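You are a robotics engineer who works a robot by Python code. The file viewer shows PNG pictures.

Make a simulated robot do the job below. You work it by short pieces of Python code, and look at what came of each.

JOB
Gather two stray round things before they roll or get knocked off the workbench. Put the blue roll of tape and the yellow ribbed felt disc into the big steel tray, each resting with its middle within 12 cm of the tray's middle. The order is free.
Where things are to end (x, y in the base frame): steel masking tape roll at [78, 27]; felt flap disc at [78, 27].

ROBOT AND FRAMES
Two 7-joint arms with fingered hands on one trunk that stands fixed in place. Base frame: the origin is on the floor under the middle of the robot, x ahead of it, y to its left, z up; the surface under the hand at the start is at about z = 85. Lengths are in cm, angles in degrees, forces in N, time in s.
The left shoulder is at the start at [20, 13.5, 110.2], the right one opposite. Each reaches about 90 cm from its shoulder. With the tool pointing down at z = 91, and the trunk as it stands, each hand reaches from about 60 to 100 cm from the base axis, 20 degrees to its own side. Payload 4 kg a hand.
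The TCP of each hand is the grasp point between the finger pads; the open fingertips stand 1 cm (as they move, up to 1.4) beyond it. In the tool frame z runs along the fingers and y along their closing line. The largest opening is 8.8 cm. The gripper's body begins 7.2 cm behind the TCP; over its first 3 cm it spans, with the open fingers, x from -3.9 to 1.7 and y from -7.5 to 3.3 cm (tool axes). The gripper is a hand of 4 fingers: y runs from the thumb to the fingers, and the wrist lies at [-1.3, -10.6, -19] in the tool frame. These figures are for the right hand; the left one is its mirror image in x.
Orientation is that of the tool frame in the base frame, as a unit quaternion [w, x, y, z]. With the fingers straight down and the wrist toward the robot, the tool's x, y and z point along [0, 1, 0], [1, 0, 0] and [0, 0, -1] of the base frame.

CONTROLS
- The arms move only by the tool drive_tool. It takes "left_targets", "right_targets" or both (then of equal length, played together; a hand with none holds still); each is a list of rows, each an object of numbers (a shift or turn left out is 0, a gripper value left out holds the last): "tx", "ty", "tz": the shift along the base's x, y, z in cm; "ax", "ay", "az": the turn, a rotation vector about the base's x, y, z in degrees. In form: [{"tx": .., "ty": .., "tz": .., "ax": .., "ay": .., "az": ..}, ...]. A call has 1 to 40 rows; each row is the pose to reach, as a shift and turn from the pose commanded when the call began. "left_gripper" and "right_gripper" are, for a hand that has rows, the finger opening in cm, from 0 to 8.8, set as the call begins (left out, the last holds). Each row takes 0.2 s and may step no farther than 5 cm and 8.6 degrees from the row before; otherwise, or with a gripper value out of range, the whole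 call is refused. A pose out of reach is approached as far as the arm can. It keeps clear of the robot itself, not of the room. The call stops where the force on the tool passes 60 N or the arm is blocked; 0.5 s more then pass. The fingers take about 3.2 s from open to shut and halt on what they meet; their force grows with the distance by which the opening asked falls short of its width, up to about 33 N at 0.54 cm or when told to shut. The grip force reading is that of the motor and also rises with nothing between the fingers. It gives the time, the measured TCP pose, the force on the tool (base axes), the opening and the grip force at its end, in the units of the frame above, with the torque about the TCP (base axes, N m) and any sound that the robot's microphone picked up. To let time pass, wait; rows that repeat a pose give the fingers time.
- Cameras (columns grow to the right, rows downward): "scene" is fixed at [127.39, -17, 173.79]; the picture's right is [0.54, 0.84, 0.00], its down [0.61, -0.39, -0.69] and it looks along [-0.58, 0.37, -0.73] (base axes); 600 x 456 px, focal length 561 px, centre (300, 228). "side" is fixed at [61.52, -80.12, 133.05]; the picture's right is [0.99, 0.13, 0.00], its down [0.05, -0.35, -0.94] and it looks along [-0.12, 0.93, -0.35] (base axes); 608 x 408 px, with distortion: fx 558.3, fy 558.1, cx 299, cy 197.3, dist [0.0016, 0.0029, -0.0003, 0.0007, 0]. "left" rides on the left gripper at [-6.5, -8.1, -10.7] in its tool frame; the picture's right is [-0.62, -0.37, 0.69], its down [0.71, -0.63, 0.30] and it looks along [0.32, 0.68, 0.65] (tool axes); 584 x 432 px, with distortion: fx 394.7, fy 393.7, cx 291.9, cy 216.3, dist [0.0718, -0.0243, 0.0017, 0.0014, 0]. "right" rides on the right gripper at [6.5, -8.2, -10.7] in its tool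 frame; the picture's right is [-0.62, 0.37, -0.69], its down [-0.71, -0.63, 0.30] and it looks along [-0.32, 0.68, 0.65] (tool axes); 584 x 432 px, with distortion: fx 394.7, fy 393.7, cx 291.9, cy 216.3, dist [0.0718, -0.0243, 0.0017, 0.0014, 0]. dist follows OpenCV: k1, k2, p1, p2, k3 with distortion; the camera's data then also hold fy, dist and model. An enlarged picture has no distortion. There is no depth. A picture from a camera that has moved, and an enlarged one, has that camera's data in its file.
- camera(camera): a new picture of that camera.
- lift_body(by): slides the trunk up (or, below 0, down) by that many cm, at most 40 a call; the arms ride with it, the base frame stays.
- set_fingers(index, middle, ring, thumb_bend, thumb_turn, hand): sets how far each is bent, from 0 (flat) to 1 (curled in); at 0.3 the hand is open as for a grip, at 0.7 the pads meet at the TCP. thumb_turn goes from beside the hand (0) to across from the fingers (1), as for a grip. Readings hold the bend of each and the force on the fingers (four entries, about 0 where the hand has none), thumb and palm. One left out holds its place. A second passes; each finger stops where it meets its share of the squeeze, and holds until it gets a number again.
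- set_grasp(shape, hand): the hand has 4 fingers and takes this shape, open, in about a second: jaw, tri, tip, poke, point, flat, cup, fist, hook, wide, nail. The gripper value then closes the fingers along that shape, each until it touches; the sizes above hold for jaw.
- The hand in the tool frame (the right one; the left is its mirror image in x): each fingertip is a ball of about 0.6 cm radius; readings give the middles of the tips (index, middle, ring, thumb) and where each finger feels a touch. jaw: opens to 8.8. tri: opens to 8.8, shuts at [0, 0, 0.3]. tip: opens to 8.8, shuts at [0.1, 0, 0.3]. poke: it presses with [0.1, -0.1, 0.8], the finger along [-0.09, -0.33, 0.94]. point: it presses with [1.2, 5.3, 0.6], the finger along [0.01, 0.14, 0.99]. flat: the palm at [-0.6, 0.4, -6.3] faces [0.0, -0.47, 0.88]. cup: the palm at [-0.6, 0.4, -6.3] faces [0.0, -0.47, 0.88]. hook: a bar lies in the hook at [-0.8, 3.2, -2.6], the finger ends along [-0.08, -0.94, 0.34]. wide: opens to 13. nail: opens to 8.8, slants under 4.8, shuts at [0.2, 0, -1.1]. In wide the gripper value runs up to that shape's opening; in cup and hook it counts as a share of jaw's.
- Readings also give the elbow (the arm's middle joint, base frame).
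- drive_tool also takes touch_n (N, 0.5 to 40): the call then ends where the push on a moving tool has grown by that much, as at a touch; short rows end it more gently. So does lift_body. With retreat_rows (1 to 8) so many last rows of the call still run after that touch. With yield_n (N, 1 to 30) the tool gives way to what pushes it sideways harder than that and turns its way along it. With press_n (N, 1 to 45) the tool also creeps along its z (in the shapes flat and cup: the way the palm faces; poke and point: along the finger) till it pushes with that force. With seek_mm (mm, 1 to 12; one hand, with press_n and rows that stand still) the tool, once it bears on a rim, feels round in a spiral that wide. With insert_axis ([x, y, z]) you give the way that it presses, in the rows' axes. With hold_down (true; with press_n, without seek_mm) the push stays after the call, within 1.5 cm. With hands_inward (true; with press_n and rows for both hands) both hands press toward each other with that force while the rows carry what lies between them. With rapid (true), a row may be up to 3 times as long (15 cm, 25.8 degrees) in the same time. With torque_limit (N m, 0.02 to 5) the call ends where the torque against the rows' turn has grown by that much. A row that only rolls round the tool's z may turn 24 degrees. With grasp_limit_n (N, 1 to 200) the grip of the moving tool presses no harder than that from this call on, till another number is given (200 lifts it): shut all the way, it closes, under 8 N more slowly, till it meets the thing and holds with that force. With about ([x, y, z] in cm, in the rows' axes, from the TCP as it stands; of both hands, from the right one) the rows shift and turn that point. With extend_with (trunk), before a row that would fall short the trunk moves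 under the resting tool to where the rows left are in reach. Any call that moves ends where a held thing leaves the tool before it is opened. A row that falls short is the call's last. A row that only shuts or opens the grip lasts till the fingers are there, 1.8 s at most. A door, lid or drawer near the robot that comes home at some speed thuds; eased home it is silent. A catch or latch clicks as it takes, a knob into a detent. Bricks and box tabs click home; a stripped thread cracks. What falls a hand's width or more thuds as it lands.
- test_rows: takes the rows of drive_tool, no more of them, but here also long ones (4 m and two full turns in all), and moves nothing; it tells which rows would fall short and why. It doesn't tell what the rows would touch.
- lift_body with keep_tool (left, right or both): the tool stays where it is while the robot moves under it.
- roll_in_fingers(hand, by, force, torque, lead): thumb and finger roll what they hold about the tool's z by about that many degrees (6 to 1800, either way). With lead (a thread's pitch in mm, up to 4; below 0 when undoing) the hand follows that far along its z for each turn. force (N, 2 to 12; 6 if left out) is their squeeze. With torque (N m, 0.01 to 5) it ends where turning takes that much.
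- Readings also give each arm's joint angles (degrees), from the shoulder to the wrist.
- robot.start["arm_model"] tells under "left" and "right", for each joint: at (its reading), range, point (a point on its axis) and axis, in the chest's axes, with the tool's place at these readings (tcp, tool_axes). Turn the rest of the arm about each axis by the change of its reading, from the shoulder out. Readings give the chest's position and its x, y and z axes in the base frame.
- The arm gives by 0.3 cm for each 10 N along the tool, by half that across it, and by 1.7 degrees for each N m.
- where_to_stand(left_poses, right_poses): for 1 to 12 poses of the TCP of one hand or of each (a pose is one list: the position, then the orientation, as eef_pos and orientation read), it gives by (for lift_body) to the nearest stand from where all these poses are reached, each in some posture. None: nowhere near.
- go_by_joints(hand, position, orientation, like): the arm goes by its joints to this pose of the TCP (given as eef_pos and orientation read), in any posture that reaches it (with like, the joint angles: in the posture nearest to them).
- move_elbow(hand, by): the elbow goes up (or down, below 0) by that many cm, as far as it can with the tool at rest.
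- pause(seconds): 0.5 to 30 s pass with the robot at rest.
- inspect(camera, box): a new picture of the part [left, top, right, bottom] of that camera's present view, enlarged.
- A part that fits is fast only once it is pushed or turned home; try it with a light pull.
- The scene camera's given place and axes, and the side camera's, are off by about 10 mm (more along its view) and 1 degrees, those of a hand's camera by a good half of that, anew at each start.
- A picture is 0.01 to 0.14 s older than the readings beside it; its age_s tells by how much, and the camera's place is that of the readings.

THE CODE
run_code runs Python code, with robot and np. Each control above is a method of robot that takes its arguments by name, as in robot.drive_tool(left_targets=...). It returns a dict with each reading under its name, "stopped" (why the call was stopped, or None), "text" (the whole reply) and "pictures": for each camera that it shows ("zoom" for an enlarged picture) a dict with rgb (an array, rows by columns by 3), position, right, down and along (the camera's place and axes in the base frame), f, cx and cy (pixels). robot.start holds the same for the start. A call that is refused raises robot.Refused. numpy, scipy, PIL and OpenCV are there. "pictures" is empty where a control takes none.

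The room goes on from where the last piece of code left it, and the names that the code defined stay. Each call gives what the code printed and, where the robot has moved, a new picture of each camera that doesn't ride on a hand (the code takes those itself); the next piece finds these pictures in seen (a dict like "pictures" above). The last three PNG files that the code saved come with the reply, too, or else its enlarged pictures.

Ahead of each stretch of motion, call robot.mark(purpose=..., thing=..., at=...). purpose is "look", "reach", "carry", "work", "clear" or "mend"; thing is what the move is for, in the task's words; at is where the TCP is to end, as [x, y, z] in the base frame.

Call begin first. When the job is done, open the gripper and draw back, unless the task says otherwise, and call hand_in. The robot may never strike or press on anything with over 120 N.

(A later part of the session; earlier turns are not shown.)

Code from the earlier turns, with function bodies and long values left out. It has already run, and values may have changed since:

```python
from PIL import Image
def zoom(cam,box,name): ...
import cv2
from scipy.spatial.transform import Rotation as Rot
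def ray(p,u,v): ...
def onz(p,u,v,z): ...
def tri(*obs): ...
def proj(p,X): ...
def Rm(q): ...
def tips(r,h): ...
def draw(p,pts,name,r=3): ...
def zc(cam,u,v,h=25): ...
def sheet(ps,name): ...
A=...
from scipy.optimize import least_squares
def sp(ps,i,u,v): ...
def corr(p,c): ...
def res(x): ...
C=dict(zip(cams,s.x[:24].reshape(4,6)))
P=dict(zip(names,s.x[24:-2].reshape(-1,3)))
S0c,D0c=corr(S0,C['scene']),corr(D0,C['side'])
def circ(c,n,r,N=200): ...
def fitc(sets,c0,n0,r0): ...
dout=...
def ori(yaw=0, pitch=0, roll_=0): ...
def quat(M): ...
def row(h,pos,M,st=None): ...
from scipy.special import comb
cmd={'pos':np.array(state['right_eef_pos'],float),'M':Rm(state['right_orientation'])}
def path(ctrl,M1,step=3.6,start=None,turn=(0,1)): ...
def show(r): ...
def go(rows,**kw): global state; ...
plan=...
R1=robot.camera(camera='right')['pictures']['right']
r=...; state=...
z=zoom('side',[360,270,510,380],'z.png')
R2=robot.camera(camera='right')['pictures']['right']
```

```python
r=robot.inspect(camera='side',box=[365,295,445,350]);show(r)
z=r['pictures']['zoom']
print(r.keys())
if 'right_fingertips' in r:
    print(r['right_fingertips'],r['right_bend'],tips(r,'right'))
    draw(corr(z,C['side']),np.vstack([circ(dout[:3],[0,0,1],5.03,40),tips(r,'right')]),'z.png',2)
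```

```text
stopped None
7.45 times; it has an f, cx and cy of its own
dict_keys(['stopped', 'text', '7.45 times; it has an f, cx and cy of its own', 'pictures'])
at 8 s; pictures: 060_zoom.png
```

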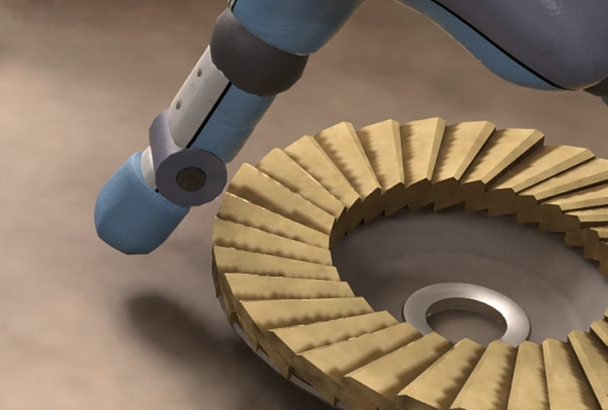

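```python
r=robot.set_fingers(hand='right',index=0.34,middle=0.34,ring=0.34,thumb_bend=0.44);state=r;show(r)
z=zoom('side',[360,270,510,380],'z.png')
R2=robot.camera(camera='right')['pictures']['right'];Image.fromarray(R2['rgb']).save('r2.png')
print(tips(r,'right'))
```

```text
stopped None
clock: 9.0
right_eef_pos: [70.84, -8.57, 86.05]
right_orientation: [-0.02, 0.706, 0.707, -0.02]
right_contact_force: [1.0, -0.2, 1.3]
right_mean force: [0.25, -0.02, 0.46]
right_moment: [-0.01, -0.04, -0.01]
right_opening: 9.98
right_gripper_force: 3.6
right_shape: fingers
right_bend: [0.2, 0.26, 0.28, 0.09, 0.96]
right_finger forces: [1.3, 1.9, 0.9, 0.1, 2.8, 0.0]
right_fingertips: [[0.6, 6.11, -0.34], [-0.89, 5.55, 0.01], [-2.38, 5.29, -0.34], [0.68, -5.47, -0.03]]
right_touch: [[0.51, 5.2, -1.03], [-0.9, 5.18, -0.26], [-2.2, 4.95, -0.41], [0.45, -4.68, -0.69]]
right_joint angles: [16.3, 45.7, 26.6, 117.6, -131.3, 23.0, 125.3]
right_elbow: [47.32, -19.8, 133.18]
chest position: [20.12, -0.01, 109.97]
z.png (410, 608, 3) {'position': array([ 61.52, -80.12, 133.05]), 'right': array([0.99, 0.13, 0.  ]), 'down': array([ 0.05, -0.35, -0.94]), 'along': array([-0.12,  0.93, -0.35]), 'f': 2078.1, 'cx': -201.7, 'cy': -270.8, 'age_s': 0.086}
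[[ 76.96  -7.96  86.04]
 [ 76.38  -9.45  85.73]
 [ 76.14 -10.94  86.09]
 [ 65.38  -7.9   86.39]]
at 9 s; pictures: scene, side, z.png, r2.png
```

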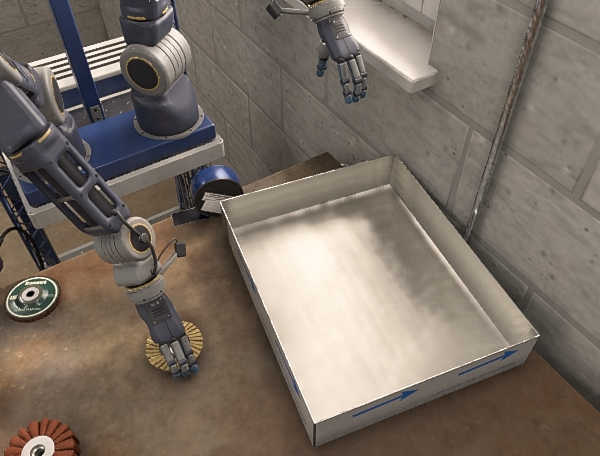

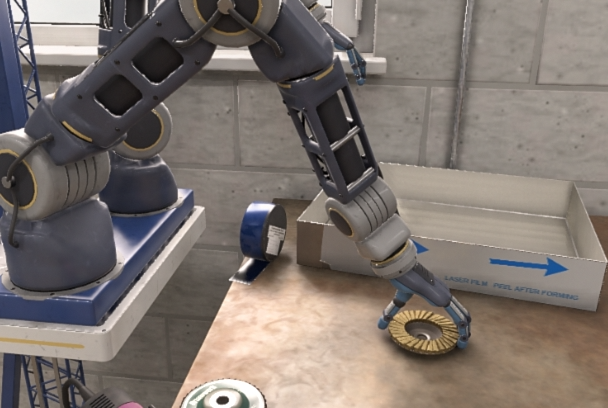

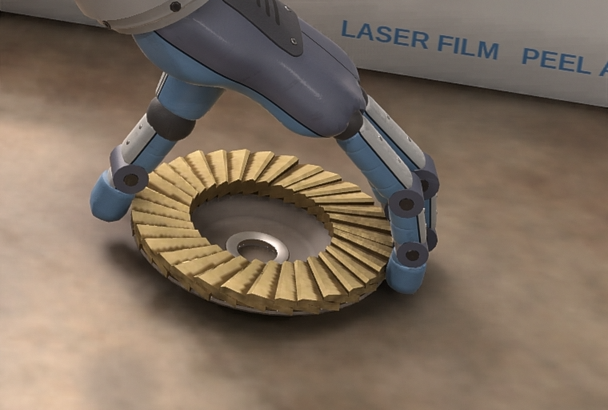

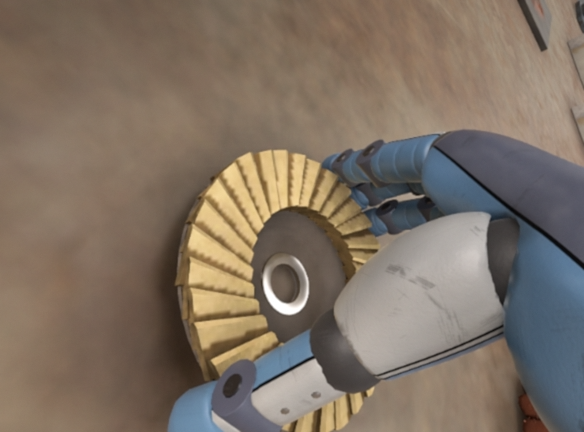

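```python
robot.mark(purpose='carry',thing='yellow ribbed felt disc',at=[74.3,22.6,86.3])
r=go(path([cmd['pos']+[0,0,3]],cmd['M'],step=0.9))
z=zoom('side',[360,260,510,380],'z.png')
R3=robot.camera(camera='right')['pictures']['right'];Image.fromarray(R3['rgb']).save('r2.png')
```

```text
stopped None
clock: 10.5
right_eef_pos: [70.79, -8.54, 89.11]
right_orientation: [-0.021, 0.706, 0.707, -0.022]
right_contact_force: [-0.7, 0.1, -0.6]
right_moment: [0.03, -0.02, 0.01]
right_opening: 9.83
right_gripper_force: 7.7
right_shape: fingers
right_bend: [0.26, 0.31, 0.34, 0.17, 0.9]
right_finger forces: [4.3, 1.8, 2.7, 0.0, 7.0, 0.0]
right_fingertips: [[0.57, 5.31, 0.13], [-1.01, 4.88, 0.16], [-2.26, 4.63, 0.09], [1.01, -5.88, -0.16]]
right_touch: [[0.46, 4.62, -0.59], [-0.92, 4.53, 0.0], [-2.12, 4.24, -0.25], [0.84, -5.28, -0.68]]
right_joint angles: [14.4, 40.4, 24.3, 118.2, -125.0, 18.8, 121.4]
right_elbow: [45.55, -18.38, 135.67]
right joints allow a turn about the tool's z of: [200.0, -340.0]
chest position: [20.11, 0.0, 109.97]
z.png (410, 608, 3) {'position': array([ 61.52, -80.12, 133.05]), 'right': array([0.99, 0.13, 0.  ]), 'down': array([ 0.05, -0.35, -0.94]), 'along': array([-0.12,  0.93, -0.35]), 'f': 1905.2, 'cx': -159.6, 'cy': -214.2, 'age_s': 0.104}
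at 11 s; pictures: scene, side, z.png, r2.png
```

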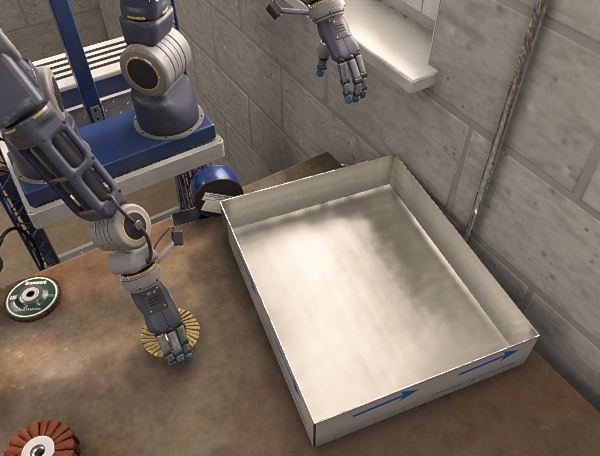

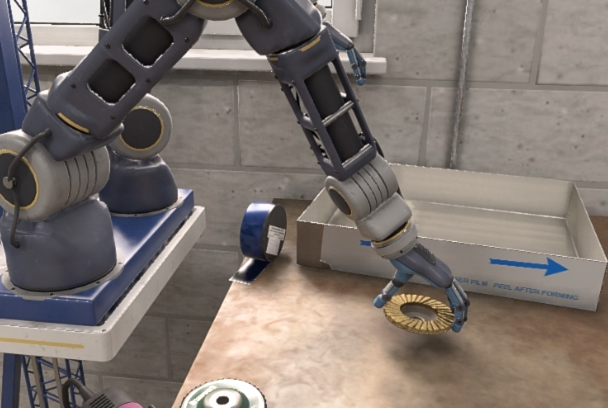

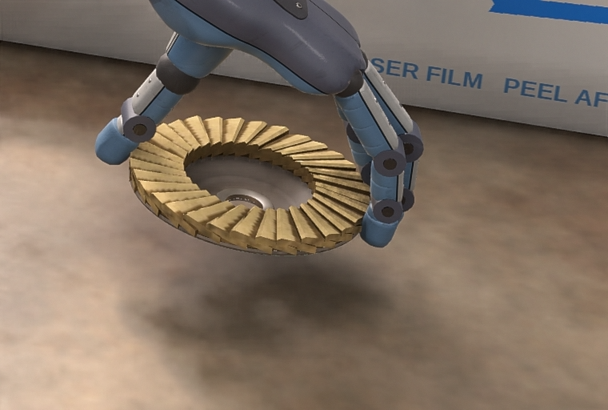

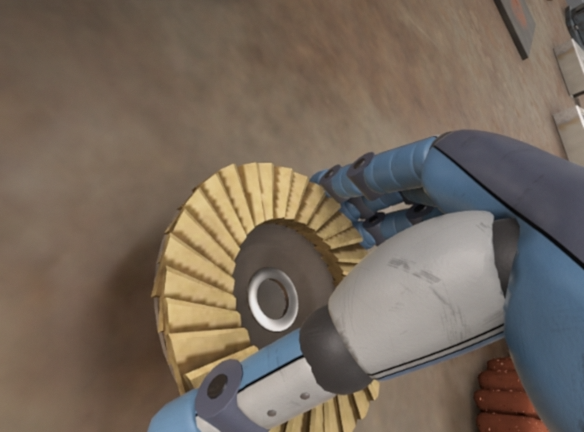

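```python
za=zoom('side',[370,275,480,350],'za.png')
zb=zoom('scene',[125,290,225,380],'zb.png')
R4=robot.camera(camera='right')['pictures']['right'];Image.fromarray(R4['rgb']).save('r2.png')
g=lambda p:cv2.cvtColor(p['rgb'],cv2.COLOR_RGB2GRAY).astype(np.float32)[170:340,160:310]
print(cv2.phaseCorrelate(g(R3),g(R4)))
```

```text
za.png (410, 608, 3) {'position': array([ 61.52, -80.12, 133.05]), 'right': array([0.99, 0.13, 0.  ]), 'down': array([ 0.05, -0.35, -0.94]), 'along': array([-0.12,  0.93, -0.35]), 'f': 3047.4, 'cx': -383.3, 'cy': -424.1, 'age_s': 0.104}
zb.png (456, 600, 3) {'position': array([127.39, -17.  , 173.79]), 'right': array([0.54, 0.84, 0.  ]), 'down': array([ 0.61, -0.39, -0.69]), 'along': array([-0.58,  0.37, -0.73]), 'f': 2841.4, 'cx': 933.3, 'cy': -314.1, 'age_s': 0.107}
((-0.017862963357714534, -0.010329908194194104), 0.9719986990469474)
at 11 s; pictures: za.png, zb.png, r2.png
```

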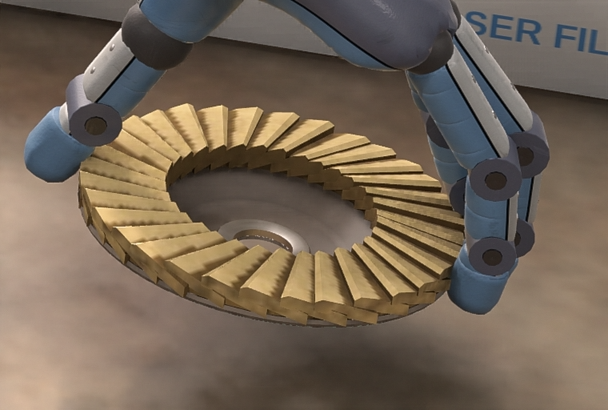

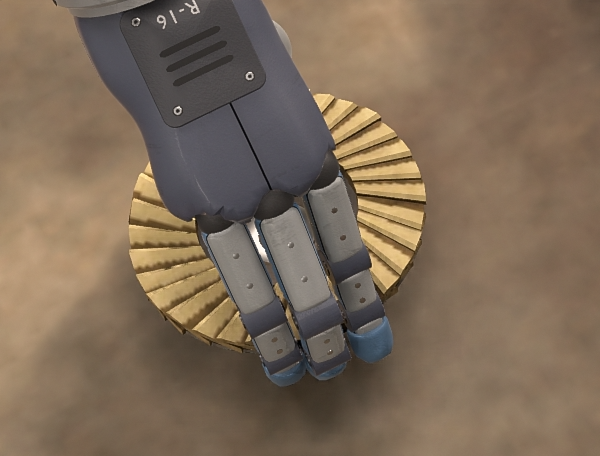

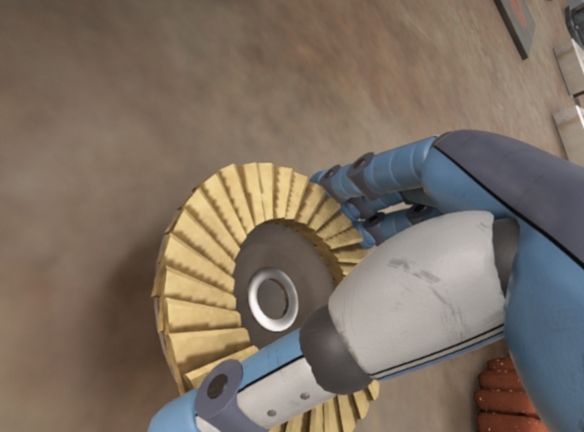

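```python
dh=fitc([(corr(za,C['side']),[(80,175),(135,116),(190,104),(260,107),(330,122),(393,150),(440,184),(463,230),(440,280),(385,302),(315,303),(240,288),(165,262),(105,222)]),
(corr(zb,C['scene']),[(330,94),(380,114),(412,153),(426,198),(415,250),(386,296),(250,348),(190,330),(145,292),(129,248),(133,196)]),
(corr(R4,C['right']),[(250,162),(293,168),(332,197),(218,172),(186,210),(167,262),(165,320)])],[70.2,-8.9,89.7],[0,0,1],5)
n=dh[3:6]/np.linalg.norm(dh[3:6]);Mnow=Rm(state['right_orientation']);pnow=np.array(state['right_eef_pos'])
ax=np.cross(n,[0,0,1]);lev=Rot.from_rotvec(ax/np.linalg.norm(ax)*np.arccos(n[2])).as_matrix()
print('tilt',np.degrees(Rot.from_matrix(lev).as_rotvec()))
d_in_tool=Mnow.T@(dh[:3]-pnow);print(d_in_tool)
Mp=Rot.from_euler('z',28,degrees=True).as_matrix()@lev@Mnow
pp=np.array([74.5,22.5,86.75+0.25])-Mp@d_in_tool;print(pp, pp+np.array(state['right_fingertips'])@Mp.T)
rows=path([cmd['pos']+[0,0,14],[72,6,107],[pp[0],pp[1],106],[pp[0],pp[1],pp[2]+2.5]],Mp,step=2.6)
for w in rows: print(cmd['pos']+[w['tx'],w['ty'],w['tz']])
print(robot.test_rows(right_targets=rows)['text'])
```

```text
[70.32 -8.71 89.66  0.07  0.03  1.    4.97] 1.5894058497487376
tilt [ 1.91 -3.99  0.  ]
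[-0.17 -0.5  -0.52]
[74.86 22.9  86.49] [[79.27 25.91 86.43]
 [79.64 24.31 86.35]
 [80.01 23.09 86.37]
 [69.2  21.01 86.63]]
[70.9  -8.42 89.81]
[70.92 -8.2  91.73]
[70.98 -7.53 94.14]
[71.08 -6.42 96.38]
[71.22 -4.89 98.36]
[ 71.41  -3.02 100.02]
[ 71.64  -0.91 101.34]
[ 71.9    1.38 102.34]
[ 72.18   3.77 103.02]
[ 72.48   6.23 103.41]
[ 72.8    8.71 103.49]
[ 73.13  11.19 103.26]
[ 73.46  13.6  102.69]
[ 73.79  15.9  101.75]
[ 74.09  18.   100.42]
[74.36 19.79 98.69]
[74.58 21.19 96.63]
[74.74 22.15 94.32]
[74.83 22.7  91.88]
[74.86 22.88 89.96]
[74.86 22.9  88.99]
every row is in reach
right fingertips at the last pose, as now bent (base frame): [[79.3, 25.8, 89.1], [79.6, 24.3, 88.9], [80.0, 23.0, 89.0], [69.1, 20.9, 89.3]]
at 11 s; pictures: scene, side
```

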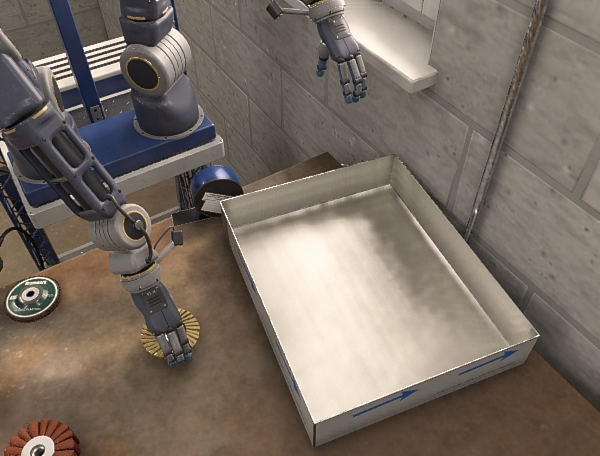

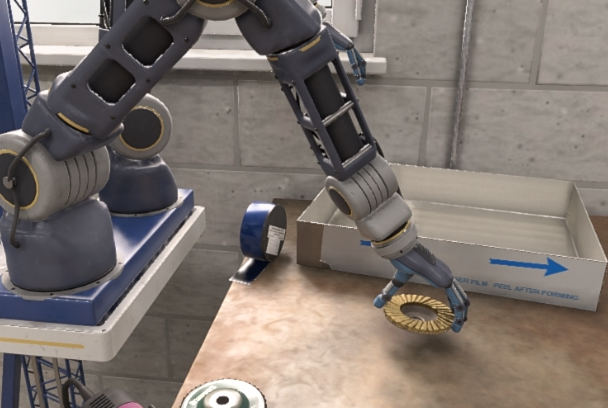

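```python
def zat(p,u,v,xy):
    o,d=ray(p,u,v);t=((np.array(xy)-o[:2])@d[:2])/(d[:2]@d[:2]);return o+t*d
a=sp(A,2,777,186);b=sp(A,3,215,398)
fa=zat(corr(a[0],C['scene']),a[1],a[2],P['NLt'][:2]+[.3,-.4]);fb=zat(corr(b[0],C['left']),b[1],b[2],P['FLt'][:2]+[-.4,-.3]);print(fa,fb)
assert max(fa[2],fb[2])<86.8
robot.mark(purpose='carry',thing='yellow ribbed felt disc',at=[float(v) for v in pp])
r=go(rows)
if not r['stopped'] and r['right_gripper_force']>3:
    r=go([{'tz':-z_} for z_ in (0.5,1,1.4,1.7,2,2.2,2.4,2.6,2.8,3.0)],touch_n=2.5)
R5=robot.camera(camera='right')['pictures']['right'];Image.fromarray(R5['rgb']).save('r2.png')
```

```text
[57.81 50.33 85.42] [105.82  41.37  85.58]
stopped None
clock: 15.4
right_eef_pos: [74.68, 22.8, 89.15]
right_orientation: [-0.011, 0.513, 0.858, 0.013]
right_contact_force: [0.5, -0.2, -0.5]
right_moment: [0.0, -0.02, -0.01]
right_opening: 9.81
right_gripper_force: 7.7
right_shape: fingers
right_bend: [0.26, 0.31, 0.34, 0.17, 0.9]
right_finger forces: [4.3, 1.8, 2.7, 0.1, 7.0, 0.0]
right_fingertips: [[0.57, 5.31, 0.13], [-1.01, 4.88, 0.16], [-2.26, 4.63, 0.09], [0.97, -5.88, -0.24]]
right_touch: [[0.52, 4.55, -0.65], [-1.02, 4.62, -0.11], [-2.23, 4.2, -0.25], [0.83, -5.25, -0.7]]
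right_joint angles: [-41.7, 52.9, -13.9, 86.3, -117.2, -8.1, 129.2]
right_elbow: [43.52, 6.45, 129.19]
right joints allow a turn about the tool's z of: [20.0, -90.0]
chest position: [20.12, 0.03, 110.02]
stopped stopped in row 10 (right hand): the force on the tool changed by as much as was asked; the commanded pose now lies on the row's line, as far along as the tool got
clock: 17.9
right_eef_pos: [74.71, 22.72, 86.52]
right_orientation: [-0.012, 0.513, 0.858, 0.013]
right_contact_force: [0.6, 0.5, 0.7]
right_moment: [0.01, 0.01, 0.01]
right_opening: 9.84
right_gripper_force: 8.3
right_shape: fingers
right_bend: [0.26, 0.31, 0.34, 0.17, 0.9]
right_finger forces: [4.5, 1.6, 2.8, 0.1, 7.0, 0.0]
right_fingertips: [[0.57, 5.31, 0.13], [-1.01, 4.88, 0.16], [-2.26, 4.63, 0.09], [0.96, -6.1, -0.38]]
right_touch: [[0.56, 4.58, -0.63], [-0.96, 4.54, -0.03], [-2.13, 4.17, -0.18], [0.82, -5.32, -0.71]]
right_joint angles: [-37.2, 55.2, -7.0, 85.9, -115.6, -3.5, 124.2]
right_elbow: [45.59, 5.3, 128.03]
right joints allow a turn about the tool's z of: [20.0, -90.0]
chest position: [20.12, 0.03, 110.02]
stopped in row 10 (right hand): the force on the tool changed by as much as was asked; the commanded pose now lies on the row's line, as far along as the tool got
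at 18 s; pictures: scene, side, r2.png
```

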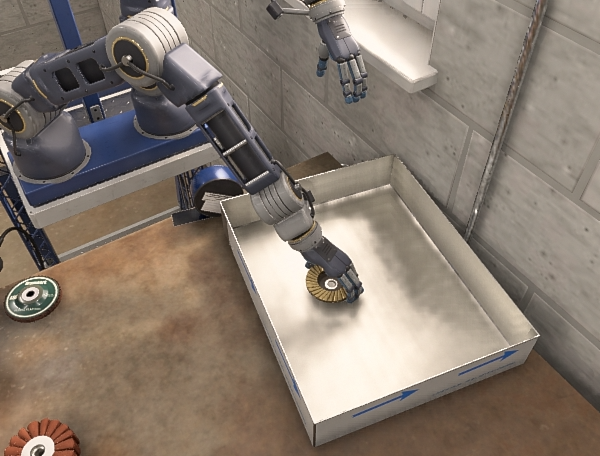

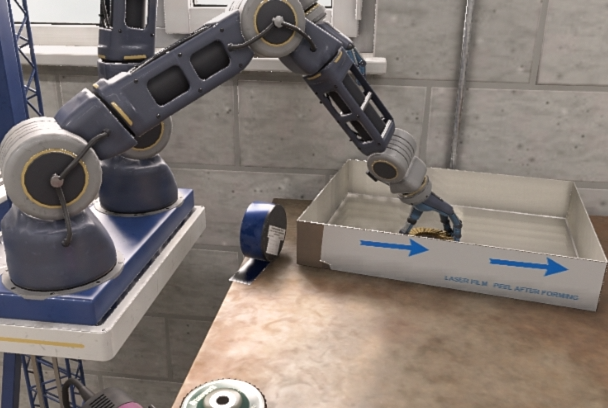

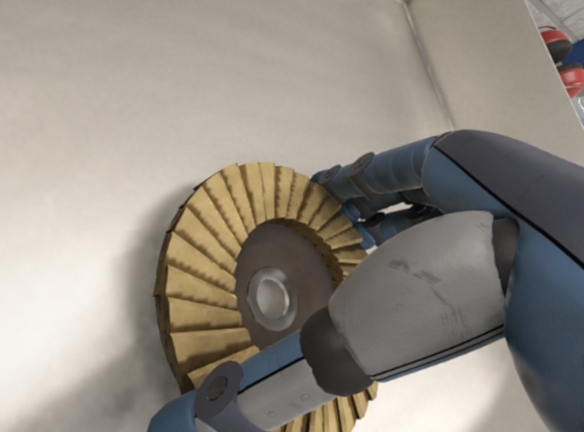

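```python
robot.mark(purpose='clear',thing='yellow ribbed felt disc',at=[float(v) for v in state['right_eef_pos']])
r=robot.set_grasp(shape='wide',hand='right');state=r;show(r)
cmd['pos']=np.array([pp[0],pp[1],r['right_eef_pos'][2]-0.15]);cmd['M']=Mp
Mr=ori(-15.7)
rows=path([cmd['pos']+[0,0,20],[62,17,106],[44.2,14.1,110],[44.2,14.1,99]],Mr,step=3.6,turn=(0.08,0.9))
for w in rows: print(cmd['pos']+[w['tx'],w['ty'],w['tz']])
ext=rows+[dict(rows[-1],tz=rows[-1]['tz']-d) for d in(3.5,7)]
print(robot.test_rows(right_targets=ext)['text'])
R5=robot.camera(camera='right')['pictures']['right'];Image.fromarray(R5['rgb']).save('r2.png')
```

```text
stopped None
clock: 18.8
right_eef_pos: [74.71, 22.73, 86.49]
right_orientation: [-0.013, 0.513, 0.858, 0.012]
right_contact_force: [0.2, -0.3, 0.2]
right_moment: [0.02, 0.0, -0.01]
right_opening: 10.52
right_gripper_force: 0.2
right_shape: wide
right_bend: [0.14, 0.17, 0.17, 0.0, 0.91]
right_finger forces: [0.1, 0.1, 0.0, 0.0, 0.1, 0.1]
right_fingertips: [[0.51, 6.92, -1.02], [-0.98, 6.79, -0.88], [-2.31, 6.67, -1.01], [0.52, -7.13, -1.14]]
right_joint angles: [-37.1, 55.2, -6.9, 85.9, -115.6, -3.3, 124.1]
right_elbow: [45.59, 5.3, 128.03]
chest position: [20.12, 0.03, 110.02]
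[74.83 22.89 87.71]
[74.62 22.79 90.45]
[73.93 22.5  93.93]
[72.62 21.97 97.2 ]
[ 70.62  21.22 100.05]
[ 68.03  20.3  102.3 ]
[ 65.03  19.32 103.96]
[ 61.8   18.33 105.09]
[ 58.43  17.37 105.78]
[ 54.99  16.46 106.05]
[ 51.54  15.62 105.84]
[ 48.18  14.87 104.94]
[ 45.38  14.31 102.86]
[ 44.31  14.12 100.37]
[44.2 14.1 99. ]
right hand would fall short: row 6, 7, 8, 9, 10, 11, 12, 13, 14, 15, 16, 17 (row 6: the arm would meet the other arm; short by 3.5 cm and 4.0 degrees; another posture of the arm reaches the last pose; with extend_with the robot looks for a place from which the rows are in reach)
right fingertips at the last pose, as now bent (base frame): [[51.0, 12.6, 93.3], [50.5, 11.2, 93.1], [50.0, 10.0, 93.3], [37.5, 16.5, 93.3]]
at 19 s; pictures: scene, side, r2.png
```

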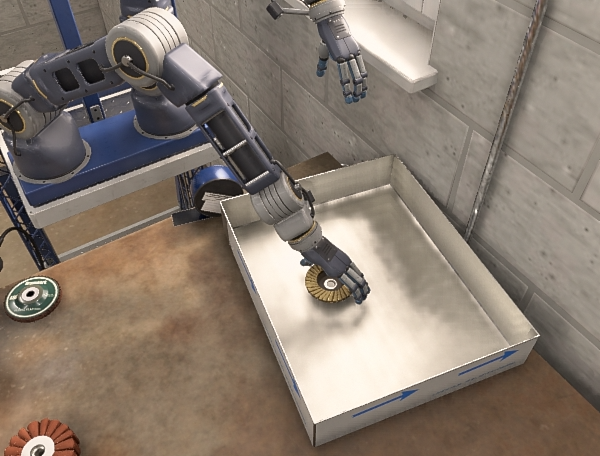

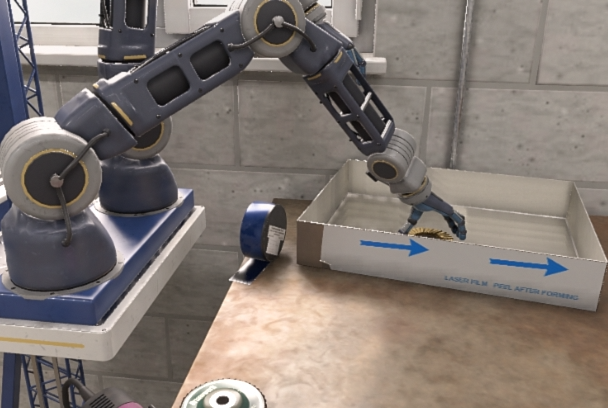

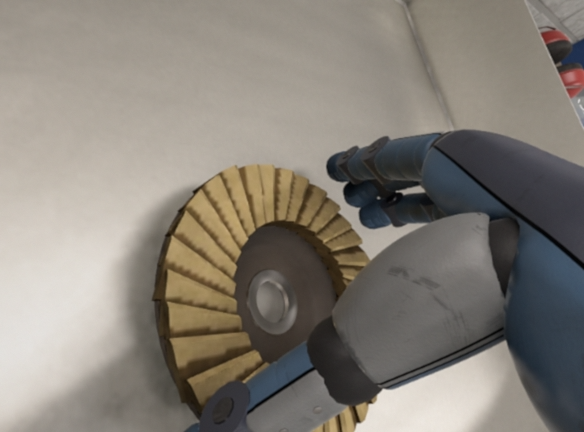

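```python
cands={}
for nm,ctrl,turn in[
 ('a',[cmd['pos']+[0,-2,18],[62,10,103],[44.2,12,108],[44.2,14.1,99]],(0.3,0.95)),
 ('b',[cmd['pos']+[0,-3,18],[64,4,103],[44.2,9,108],[44.2,14.1,99]],(0.3,0.95)),
 ('c',[cmd['pos']+[0,-3,18],[66,-2,103],[44.2,6,108],[44.2,14.1,99]],(0.15,0.8)),
 ('d',[cmd['pos']+[0,0,17],[62,15,102],[44.2,14.1,106],[44.2,14.1,99]],(0.4,1))]:
    rows=path(ctrl,Mr,step=3.6,turn=turn);cands[nm]=rows
    ext=rows+[dict(rows[-1],tz=rows[-1]['tz']-d) for d in(3.5,7)]
    t=robot.test_rows(right_targets=ext);print(nm,len(rows),t['text'].split('\n')[0])
print(t.keys())
```

```text
a 15 right hand would fall short: row 9, 10, 11, 12, 13, 14, 15, 16, 17 (row 9: the arm would meet the other arm; short by 3.4 cm and 5.0 degrees; another posture of the arm reaches the last pose; with extend_with the robot looks for a place from which the rows are in reach)
b 15 right hand would fall short: row 9, 10, 11, 12, 13, 14, 15, 16, 17 (row 9: the arm would meet the other arm; short by 1.6 cm and 2.0 degrees; another posture of the arm reaches the last pose; with extend_with the robot looks for a place from which the rows are in reach)
c 16 right hand would fall short: row 9, 10, 11, 12, 13, 14, 15, 16, 17, 18 (row 9: the arm would meet the other arm; short by 2.4 cm and 3.0 degrees; another posture of the arm reaches the last pose; with extend_with the robot looks for a place from which the rows are in reach)
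d 14 right hand would fall short: row 8, 9, 10, 11, 12, 13, 14, 15, 16 (row 8: the arm would meet the other arm; short by 2.0 cm and 3.0 degrees; another posture of the arm reaches the last pose; with extend_with the robot looks for a place from which the rows are in reach)
dict_keys(['stopped', 'text', 'right hand would fall short', 'right fingertips at the last pose, as now bent (base frame)', 'pictures'])
at 19 s; pictures: scene, side
```

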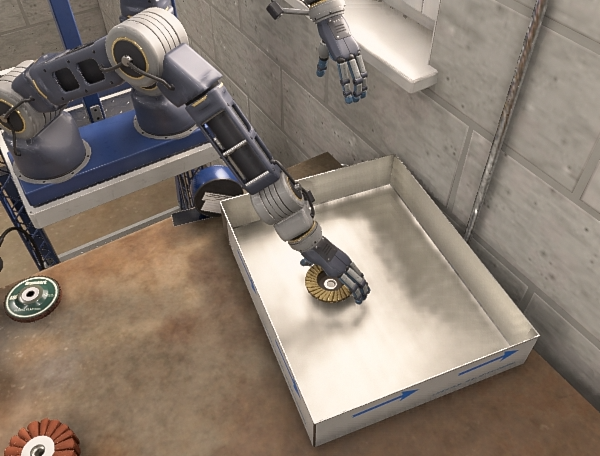

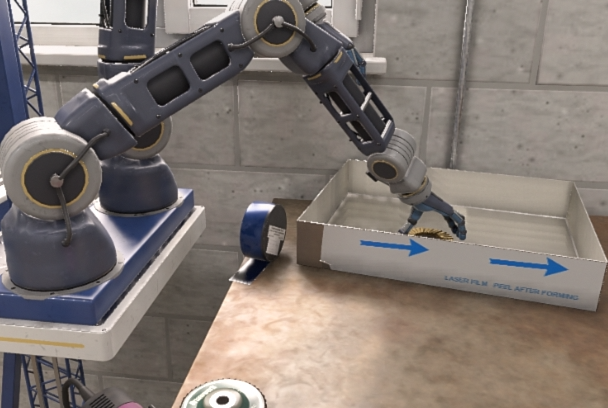

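```python
AM=robot.start['arm_model'];chest=np.array([20.1,0,110.0])
def fk(h,q):
    m=AM[h];Rr=np.eye(3);t=np.zeros(3);pts=[]
    for i in range(7):
        p=np.array(m['point'][i]);a=np.array(m['axis'][i]);pts.append(Rr@p+t+chest)
        Ri=Rot.from_rotvec(a*np.radians(q[i]-m['at'][i])).as_matrix()
        t=t+Rr@(p-Ri@p);Rr=Rr@Ri
    return Rr@np.array(m['tcp'])+t+chest,Rr@np.array(m['tool_axes']).T,np.array(pts)
qn=np.array(state['right_joint angles']);print(fk('right',qn)[0],state['right_eef_pos'])
def chain(h,q):
    p,M,J=fk(h,q);cam=p+M@np.array([6.5 if h=='right' else -6.5,-8.2,-10.7])
    segs={'base':(J[0],J[1]),'upper':(J[1],J[3]),'fore':(J[3],J[5]),'wrist':(J[5],p+M@[-1,-4,-10]),'hand':(p+M@[-1,-4,-10],p),'cam':(cam,cam)}
    return {k:np.linspace(a,b,12) for k,(a,b) in segs.items()}
qL=np.array(state['left_joint angles']);CL=chain('left',qL)
def clear(q,CL=CL):
    CR=chain('right',q);o=[]
    for a in CR:
        for b in CL: o.append((round(float(np.linalg.norm(CR[a][:,None]-CL[b][None],axis=2).min()),1),a,b))
    return sorted(o)[:3]
rng=np.array(AM['right']['range'])
def ik(pos,M,q0,fix=None,h='right',w=0.002):
    def f(q):
        p,Mm,J=fk(h,q);r=[*(p-pos),*np.degrees(Rot.from_matrix(Mm@M.T).as_rotvec())*.3,*(w*(q-q0))]
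        if fix: r.append(q[fix[0]]-fix[1])
        return r
    s=least_squares(f,np.clip(q0,rng[:,0]+.1,rng[:,1]-.1),bounds=(rng[:,0],rng[:,1]));return s.x,np.abs(s.fun[:6]).max()
print(clear(qn))
rs=np.random.RandomState(0)
for zz in(92.3,103):
  out={}
  for i in range(70):
    q0=rs.uniform(rng[:,0]*.7,rng[:,1]*.7);q0[3]=135
    q,e=ik(np.array([44.2,14.1,zz]),Mr,q0)
    if e<.1: out[tuple((q/25).round())]=q
  print(zz)
  for q in sorted(out.values(),key=lambda q:fk('right',q)[2][3][0])[::2]:
    print(q.round(0),fk('right',q)[2][3].round(0),fk('right',q)[2][5].round(0),clear(q))
```

```text
[74.65 22.75 86.48] [74.71, 22.73, 86.49]
[(21.9, 'fore', 'cam'), (21.9, 'upper', 'upper'), (23.1, 'upper', 'base')]
92.3
[ 53. -84.  91. 136.  82.  48.   8.] [  2.  17. 114.] [ 34.  16. 111.] [(3.2, 'fore', 'upper'), (4.0, 'fore', 'base'), (13.7, 'wrist', 'upper')]
[-122.   59.  -74.  136.   60.   21.   24.] [  6.  15. 128.] [ 34.  16. 111.] [(1.6, 'fore', 'upper'), (8.4, 'fore', 'base'), (13.3, 'upper', 'upper')]
[ 62. -49. 115. 136.  31.  13.  52.] [ 10.  13. 133.] [ 34.  16. 111.] [(0.5, 'fore', 'upper'), (10.2, 'fore', 'base'), (11.7, 'upper', 'upper')]
[-117.   48.  -64.  136. -154.  -12. -124.] [ 10.  13. 133.] [ 34.  16. 111.] [(0.4, 'fore', 'upper'), (10.3, 'fore', 'base'), (11.5, 'upper', 'upper')]
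[ 63. -47. 117. 136.  21.  12.  61.] [ 11.  12. 133.] [ 34.  16. 111.] [(0.5, 'fore', 'upper'), (10.5, 'fore', 'base'), (11.2, 'upper', 'upper')]
[  64.  -46.  118.  136. -164.  -12. -114.] [ 11.  12. 134.] [ 34.  16. 111.] [(0.8, 'fore', 'upper'), (10.6, 'fore', 'base'), (11.1, 'upper', 'upper')]
[-114.   44.  -60.  136.    1.   11.   80.] [ 12.  12. 135.] [ 34.  16. 111.] [(1.6, 'fore', 'upper'), (10.4, 'upper', 'upper'), (11.0, 'fore', 'base')]
[ 68. -41. 124. 136. -16.  12.  97.] [ 13.  11. 136.] [ 34.  16. 111.] [(2.0, 'fore', 'upper'), (9.6, 'upper', 'upper'), (11.4, 'fore', 'base')]
[-109.   38.  -52.  136.  -34.   13.  114.] [ 15.  10. 137.] [ 34.  16. 111.] [(2.8, 'fore', 'upper'), (8.7, 'upper', 'upper'), (11.9, 'fore', 'base')]
[-101.   34.  -42.  136.  127.  -18.  -48.] [ 18.   9. 139.] [ 34.  16. 111.] [(4.4, 'fore', 'upper'), (8.0, 'upper', 'upper'), (11.5, 'fore', 'fore')]
[-90.  30. -29. 136. 115. -25. -37.] [ 22.   7. 140.] [ 34.  16. 111.] [(6.5, 'fore', 'upper'), (8.6, 'upper', 'upper'), (11.1, 'fore', 'fore')]
[-73.  27.  -9. 136. 106. -34. -30.] [ 26.   5. 141.] [ 34.  16. 111.] [(9.7, 'fore', 'upper'), (11.6, 'upper', 'upper'), (13.0, 'fore', 'fore')]
[-63.  26.   2. 136. 103. -39. -28.] [ 29.   4. 141.] [ 34.  16. 111.] [(11.2, 'fore', 'upper'), (13.6, 'upper', 'upper'), (13.7, 'wrist', 'upper')]
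[-59.  27.   7. 136. 102. -41. -28.] [ 30.   3. 141.] [ 34.  16. 111.] [(11.7, 'fore', 'upper'), (13.7, 'wrist', 'upper'), (13.9, 'fore', 'base')]
[-39.  30.  30. 136.  97. -51. -25.] [ 35.   1. 140.] [ 34.  16. 111.] [(13.4, 'fore', 'upper'), (13.7, 'wrist', 'upper'), (13.9, 'fore', 'base')]
[-35.  31.  35. 136.  96. -54. -25.] [ 36.   0. 139.] [ 34.  16. 111.] [(13.7, 'fore', 'upper'), (13.7, 'wrist', 'upper'), (13.9, 'fore', 'base')]
[-25.  36.  48. 136.  94. -62. -24.] [ 40.  -1. 138.] [ 34.  16. 111.] [(13.7, 'fore', 'upper'), (13.7, 'wrist', 'upper'), (13.9, 'fore', 'base')]
[-18.  41.  56. 136. -88.  69. 157.] [ 43.  -3. 136.] [ 34.  16. 111.] [(13.7, 'fore', 'upper'), (13.7, 'wrist', 'upper'), (13.9, 'fore', 'base')]
[-13.  48.  64. 136.  89. -78. -23.] [ 46.  -4. 133.] [ 34.  16. 111.] [(13.7, 'fore', 'upper'), (13.7, 'wrist', 'upper'), (13.9, 'fore', 'base')]
[ -8.  56.  72. 136.  87. -88. -24.] [ 50.  -6. 129.] [ 34.  16. 111.] [(13.7, 'fore', 'upper'), (13.7, 'wrist', 'upper'), (13.9, 'fore', 'base')]
103
[ 51. -69.  78. 132.  58.  49.  15.] [  2.  15. 123.] [ 34.  16. 122.] [(1.5, 'fore', 'upper'), (12.8, 'fore', 'base'), (12.8, 'wrist', 'upper')]
[ 48. -54.  86. 132.  39.  36.  33.] [  3.  10. 131.] [ 34.  16. 122.] [(1.9, 'fore', 'upper'), (12.8, 'wrist', 'upper'), (15.5, 'fore', 'base')]
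[ 48. -50.  88. 132.  33.  33.  38.] [  4.   9. 133.] [ 34.  16. 122.] [(2.2, 'fore', 'upper'), (12.8, 'wrist', 'upper'), (16.0, 'cam', 'cam')]
[ 49. -36.  97. 132.   3.  28.  68.] [  8.   5. 139.] [ 34.  16. 122.] [(4.1, 'fore', 'upper'), (12.8, 'wrist', 'upper'), (16.0, 'cam', 'cam')]
[-124.   22.  -68.  132.  -29.   32.   99.] [ 15.   1. 143.] [ 34.  16. 122.] [(7.1, 'fore', 'upper'), (12.8, 'wrist', 'upper'), (14.7, 'fore', 'fore')]
[-118.   18.  -60.  132.  -38.   35.  107.] [ 17.  -1. 144.] [ 34.  16. 122.] [(8.0, 'fore', 'upper'), (12.8, 'wrist', 'upper'), (15.0, 'fore', 'fore')]
[-104.   13.  -43.  132.  134.  -39.  -65.] [ 20.  -2. 145.] [ 34.  16. 122.] [(9.2, 'fore', 'upper'), (12.8, 'wrist', 'upper'), (15.6, 'fore', 'fore')]
[-90.  11. -27. 132. -50.  42. 119.] [ 22.  -3. 145.] [ 34.  16. 122.] [(10.0, 'fore', 'upper'), (12.8, 'wrist', 'upper'), (16.0, 'cam', 'cam')]
[-82.  10. -18. 132. 128. -44. -60.] [ 23.  -4. 145.] [ 34.  16. 122.] [(10.3, 'fore', 'upper'), (12.8, 'wrist', 'upper'), (16.0, 'cam', 'cam')]
[-64.  10.   1. 132. 125. -46. -57.] [ 24.  -5. 145.] [ 34.  16. 122.] [(10.8, 'fore', 'upper'), (12.8, 'wrist', 'upper'), (16.0, 'cam', 'cam')]
[-52.  10.  14. 132. 123. -48. -55.] [ 25.  -5. 145.] [ 34.  16. 122.] [(11.2, 'fore', 'upper'), (12.8, 'wrist', 'upper'), (16.0, 'cam', 'cam')]
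[-35.  11.  33. 132. -60.  52. 127.] [ 27.  -6. 145.] [ 34.  16. 122.] [(11.6, 'fore', 'upper'), (12.8, 'wrist', 'upper'), (16.0, 'cam', 'cam')]
[-12.  17.  60. 132. 114. -60. -47.] [ 32.  -8. 144.] [ 34.  16. 122.] [(12.5, 'fore', 'upper'), (12.8, 'wrist', 'upper'), (16.0, 'cam', 'cam')]
[ -2.  27.  75. 132. -71.  70. 137.] [ 37.  -9. 142.] [ 34.  16. 122.] [(12.8, 'fore', 'upper'), (12.8, 'wrist', 'upper'), (16.0, 'cam', 'cam')]
[  2.  40.  86. 132. 103. -84. -39.] [ 44. -11. 137.] [ 34.  16. 122.] [(12.8, 'fore', 'upper'), (12.8, 'wrist', 'upper'), (16.0, 'cam', 'cam')]
[  2.  44.  89. 132. 102. -89. -38.] [ 45. -11. 136.] [ 34.  16. 122.] [(12.8, 'fore', 'upper'), (12.8, 'wrist', 'upper'), (16.0, 'cam', 'cam')]
at 19 s; pictures: none, as the robot has not moved
```

```python
def rowc(pos,M):
    d=np.array(pos)-cmd['pos'];a=np.degrees(Rot.from_matrix(M@cmd['M'].T).as_rotvec())
    return dict(zip(['tx','ty','tz','ax','ay','az'],map(float,[*d,*a])))
cands={}
for pit in(0,7,12):
 for nm,ctrl,turn in[
 ('a',[cmd['pos']+[0,-2,18],[62,10,103],[44.2,12,107],[44.2,14.1,99]],(0.02,0.5)),
 ('b',[cmd['pos']+[0,-3,18],[64,4,103],[44.2,9,107],[44.2,14.1,99]],(0.02,0.4)),
 ('c',[cmd['pos']+[0,-3,18],[64,4,103],[44.2,9,107],[44.2,14.1,99]],(0.1,0.9)),
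 ('d',[cmd['pos']+[0,0,17],[62,15,102],[44.2,14.1,106],[44.2,14.1,99]],(0.1,1))]:
    rows=path(ctrl,ori(-15.7,pit),step=3.6,turn=turn);cands[nm,pit]=rows
    ext=rows+[dict(rows[-1],tz=rows[-1]['tz']-d) for d in(3.5,7)]
    t=robot.test_rows(right_targets=ext);print(pit,nm,len(rows),t['text'].split('\n')[0][:190])
```

```text
0 a 15 right hand would fall short: row 5, 6, 7, 8, 9, 10, 11, 12, 13, 14, 15, 16, 17 (row 5: the arm would meet the other arm; short by 2.0 cm and 4.0 degrees; another posture of the arm reaches t
0 b 19 right hand would fall short: row 6, 7, 8, 9, 10, 11, 12, 13, 14, 15, 16, 17, 18, 19, 20, 21 (row 6: the arm would meet the other arm; short by 1.8 cm and 4.0 degrees; another posture of the 
0 c 15 right hand would fall short: row 8, 9, 10, 11, 12, 13, 14, 15, 16, 17 (row 8: the arm would meet the other arm; short by 2.3 cm and 3.0 degrees; another posture of the arm reaches the last p
0 d 14 right hand would fall short: row 6, 7, 8, 9, 10, 11, 12, 13, 14, 15, 16 (row 6: the arm would meet the other arm; short by 2.3 cm and 3.0 degrees; another posture of the arm reaches the last
7 a 15 right hand would fall short: row 5, 6, 7, 8, 9, 10, 11, 12, 13, 14, 15, 16, 17 (row 5: the arm would meet the other arm; short by 0.8 cm and 2.0 degrees; another posture of the arm reaches t
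7 b 19 right hand would fall short: row 6, 7, 8, 9, 10, 11, 12, 13, 14, 15, 16, 17, 18, 19, 20, 21 (row 6: the arm would meet the other arm; short by 1.3 cm and 3.0 degrees; another posture of the 
7 c 15 right hand would fall short: row 8, 9, 10, 11, 12, 13, 14, 15, 16, 17 (row 8: the arm would meet the other arm; short by 3.4 cm and 4.0 degrees; another posture of the arm reaches the last p
7 d 14 right hand would fall short: row 7, 8, 9, 10, 11, 12, 13, 14, 15, 16 (row 7: the arm would meet the other arm; short by 3.3 cm and 4.0 degrees; another posture of the arm reaches the last po
12 a 16 right hand would fall short: row 6, 7, 8, 9, 10, 11, 12, 13, 14, 15, 16, 17, 18 (row 6: the arm would meet the other arm; short by 2.2 cm and 5.0 degrees; another posture of the arm reaches 
12 b 19 right hand would fall short: row 6, 7, 8, 9, 10, 11, 12, 13, 14, 15, 16, 17, 18, 19, 20, 21 (row 6: the arm would meet the other arm; short by 1.0 cm and 3.0 degrees; another posture of the 
12 c 15 right hand would fall short: row 8, 9, 10, 11, 12, 13, 14, 15, 16, 17 (row 8: the arm would meet the other arm; short by 1.0 cm and 1.0 degrees; another posture of the arm reaches the last p
12 d 14 right hand would fall short: row 7, 8, 9, 10, 11, 12, 13, 14, 15, 16 (row 7: the arm would meet the other arm; short by 3.2 cm and 4.0 degrees; another posture of the arm reaches the last po
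at 19 s; pictures: scene, side
```

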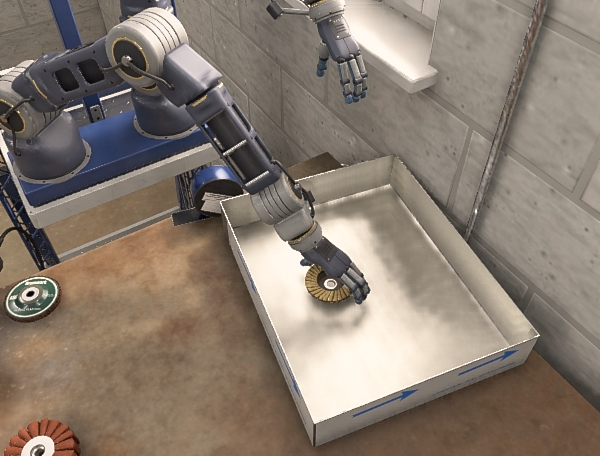

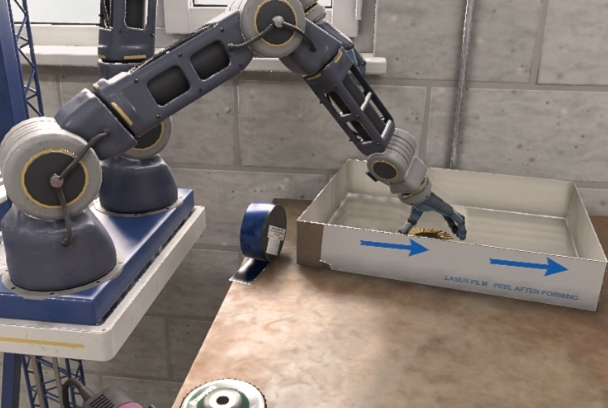

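```python
def sim(rows,q=None,st=None,CLx=None,pr=True):
    st=st or cmd;q=np.array(state['right_joint angles']) if q is None else q;out=[]
    for i,w in enumerate(rows):
        pos=st['pos']+[w['tx'],w['ty'],w['tz']];M=Rot.from_rotvec(np.radians([w['ax'],w['ay'],w['az']])).as_matrix()@st['M']
        q,e=ik(pos,M,q);out.append(q)
        if pr: print(i+1,pos.round(0),q.round(0),fk('right',q)[2][3].round(0),clear(q,CLx or CL)[:2])
    return out
sim(cands['a',0]);print();sim(cands['c',7])
print(fk('left',qL)[2])
print('wall/sill',tri((S0c,437,71),(D0c,386,58)),tri((S0c,412,83),(D0c,366,62)))
```

```text
1 [75. 23. 88.] [ -41.   55.  -13.   86. -116.   -7.  128.] [ 44.   6. 128.] [(20.8, 'fore', 'cam'), (21.0, 'upper', 'upper')]
2 [75. 22. 90.] [ -49.   53.  -25.   87. -117.  -11.  140.] [ 41.   9. 129.] [(18.3, 'fore', 'cam'), (18.6, 'upper', 'upper')]
3 [74. 21. 93.] [ -59.   52.  -38.   90. -120.  -16.  154.] [ 38.  11. 130.] [(15.4, 'upper', 'upper'), (16.1, 'fore', 'cam')]
4 [72. 20. 96.] [ -67.   52.  -49.   93. -123.  -20.  165.] [ 34.  13. 130.] [(12.3, 'upper', 'upper'), (12.9, 'fore', 'upper')]
5 [71. 19. 99.] [ -76.   54.  -62.   97. -121.  -27.  172.] [ 30.  15. 130.] [(8.4, 'upper', 'upper'), (8.8, 'fore', 'upper')]
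6 [ 68.  17. 100.] [ -87.   67.  -83.  101. -107.  -43.  172.] [ 26.  19. 124.] [(4.2, 'upper', 'upper'), (6.9, 'fore', 'upper')]
7 [ 65.  16. 102.] [ -89.   89. -106.  106.  -90.  -69.  172.] [ 24.  22. 112.] [(3.4, 'upper', 'base'), (3.4, 'upper', 'upper')]
8 [ 62.  15. 103.] [ -91.   93. -112.  112.  -90.  -75.  172.] [ 23.  23. 110.] [(2.1, 'upper', 'base'), (2.1, 'upper', 'upper')]
9 [ 59.  14. 103.] [ -93.   98. -118.  117.  -90.  -82.  172.] [ 21.  23. 107.] [(1.3, 'upper', 'base'), (2.6, 'upper', 'upper')]
10 [ 56.  13. 104.] [ -94.  103. -124.  121.  -90.  -89.  172.] [ 20.  22. 104.] [(1.2, 'upper', 'base'), (4.8, 'upper', 'upper')]
11 [ 52.  13. 104.] [ -95.  109. -130.  126.  -91.  -96.  172.] [ 20.  21. 101.] [(1.6, 'upper', 'base'), (7.1, 'upper', 'upper')]
12 [ 49.  13. 103.] [ -94.  116. -138.  130.  -91. -106.  172.] [20. 20. 97.] [(0.5, 'upper', 'base'), (6.4, 'fore', 'base')]
13 [ 46.  13. 102.] [ -99.  118. -137.  133.  -93. -107.  172.] [17. 20. 96.] [(2.4, 'upper', 'base'), (5.2, 'fore', 'base')]
14 [ 44.  14. 100.] [-105.  118. -133.  135.  -92. -104.  172.] [14. 19. 95.] [(4.2, 'fore', 'base'), (4.8, 'upper', 'base')]
15 [44. 14. 99.] [-107.  118. -129.  136.  -91. -102.  172.] [13. 19. 95.] [(3.8, 'fore', 'base'), (5.7, 'upper', 'base')]

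1 [75. 23. 88.] [ -40.   54.  -11.   86. -116.   -6.  127.] [ 45.   6. 128.] [(21.2, 'fore', 'cam'), (21.3, 'upper', 'upper')]
2 [75. 22. 90.] [ -42.   51.  -15.   88. -117.   -9.  129.] [ 43.   6. 130.] [(20.8, 'fore', 'cam'), (20.8, 'upper', 'upper')]
3 [74. 21. 94.] [ -47.   48.  -23.   91. -119.  -13.  137.] [ 41.   7. 132.] [(19.1, 'cam', 'hand'), (19.3, 'upper', 'upper')]
4 [73. 19. 96.] [ -53.   44.  -31.   95. -122.  -16.  144.] [ 38.   7. 134.] [(17.6, 'upper', 'upper'), (18.0, 'cam', 'hand')]
5 [71. 17. 99.] [ -58.   40.  -38.  100. -124.  -18.  149.] [ 35.   7. 136.] [(15.8, 'fore', 'upper'), (15.8, 'upper', 'upper')]
6 [ 68.  15. 100.] [ -65.   37.  -45.  105. -127.  -18.  155.] [ 33.   7. 137.] [(13.6, 'fore', 'upper'), (13.6, 'upper', 'upper')]
7 [ 66.  13. 102.] [ -72.   35.  -53.  111. -130.  -19.  161.] [ 29.   7. 138.] [(11.5, 'fore', 'upper'), (11.5, 'upper', 'upper')]
8 [ 63.  12. 103.] [ -82.   33.  -62.  117. -132.  -20.  167.] [ 26.   7. 139.] [(9.6, 'fore', 'upper'), (9.6, 'upper', 'upper')]
9 [ 59.  10. 103.] [ -93.   34.  -72.  122. -132.  -22.  172.] [ 22.   8. 139.] [(8.0, 'fore', 'upper'), (8.0, 'upper', 'upper')]
10 [ 56.  10. 104.] [-104.   40.  -85.  126. -126.  -28.  172.] [ 18.  10. 137.] [(5.6, 'fore', 'upper'), (6.8, 'upper', 'upper')]
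11 [ 52.  10. 104.] [-112.   51.  -95.  130. -119.  -38.  172.] [ 13.  14. 133.] [(2.6, 'fore', 'upper'), (8.8, 'upper', 'upper')]
12 [ 49.  10. 103.] [-115.   69. -105.  133. -111.  -56.  172.] [  9.  18. 124.] [(1.3, 'fore', 'upper'), (10.0, 'upper', 'upper')]
13 [ 46.  12. 102.] [-110.   98. -119.  134. -101.  -87.  172.] [ 10.  21. 107.] [(4.5, 'fore', 'upper'), (5.3, 'fore', 'base')]
14 [ 44.  13. 100.] [-100.  118. -134.  134.  -92. -111.  172.] [17. 19. 95.] [(2.6, 'upper', 'base'), (5.0, 'fore', 'base')]
15 [44. 14. 99.] [-102.  118. -132.  134.  -91. -110.  172.] [16. 19. 95.] [(3.4, 'upper', 'base'), (4.7, 'fore', 'base')]
[[ 20.    13.48  95.05]
 [ 19.99  13.48 110.05]
 [ 20.01  13.5  120.86]
 [ 22.69  16.14 146.08]
 [ 30.38  23.65 144.39]
 [ 43.98  36.97 133.9 ]
 [ 48.18  36.96 128.31]]
wall/sill (array([ 64.82,  50.81, 118.07]), [0.13, 0.13]) (array([ 61.3 ,  47.87, 116.32]), [1.28, 1.28])
at 19 s; pictures: none, as the robot has not moved
```

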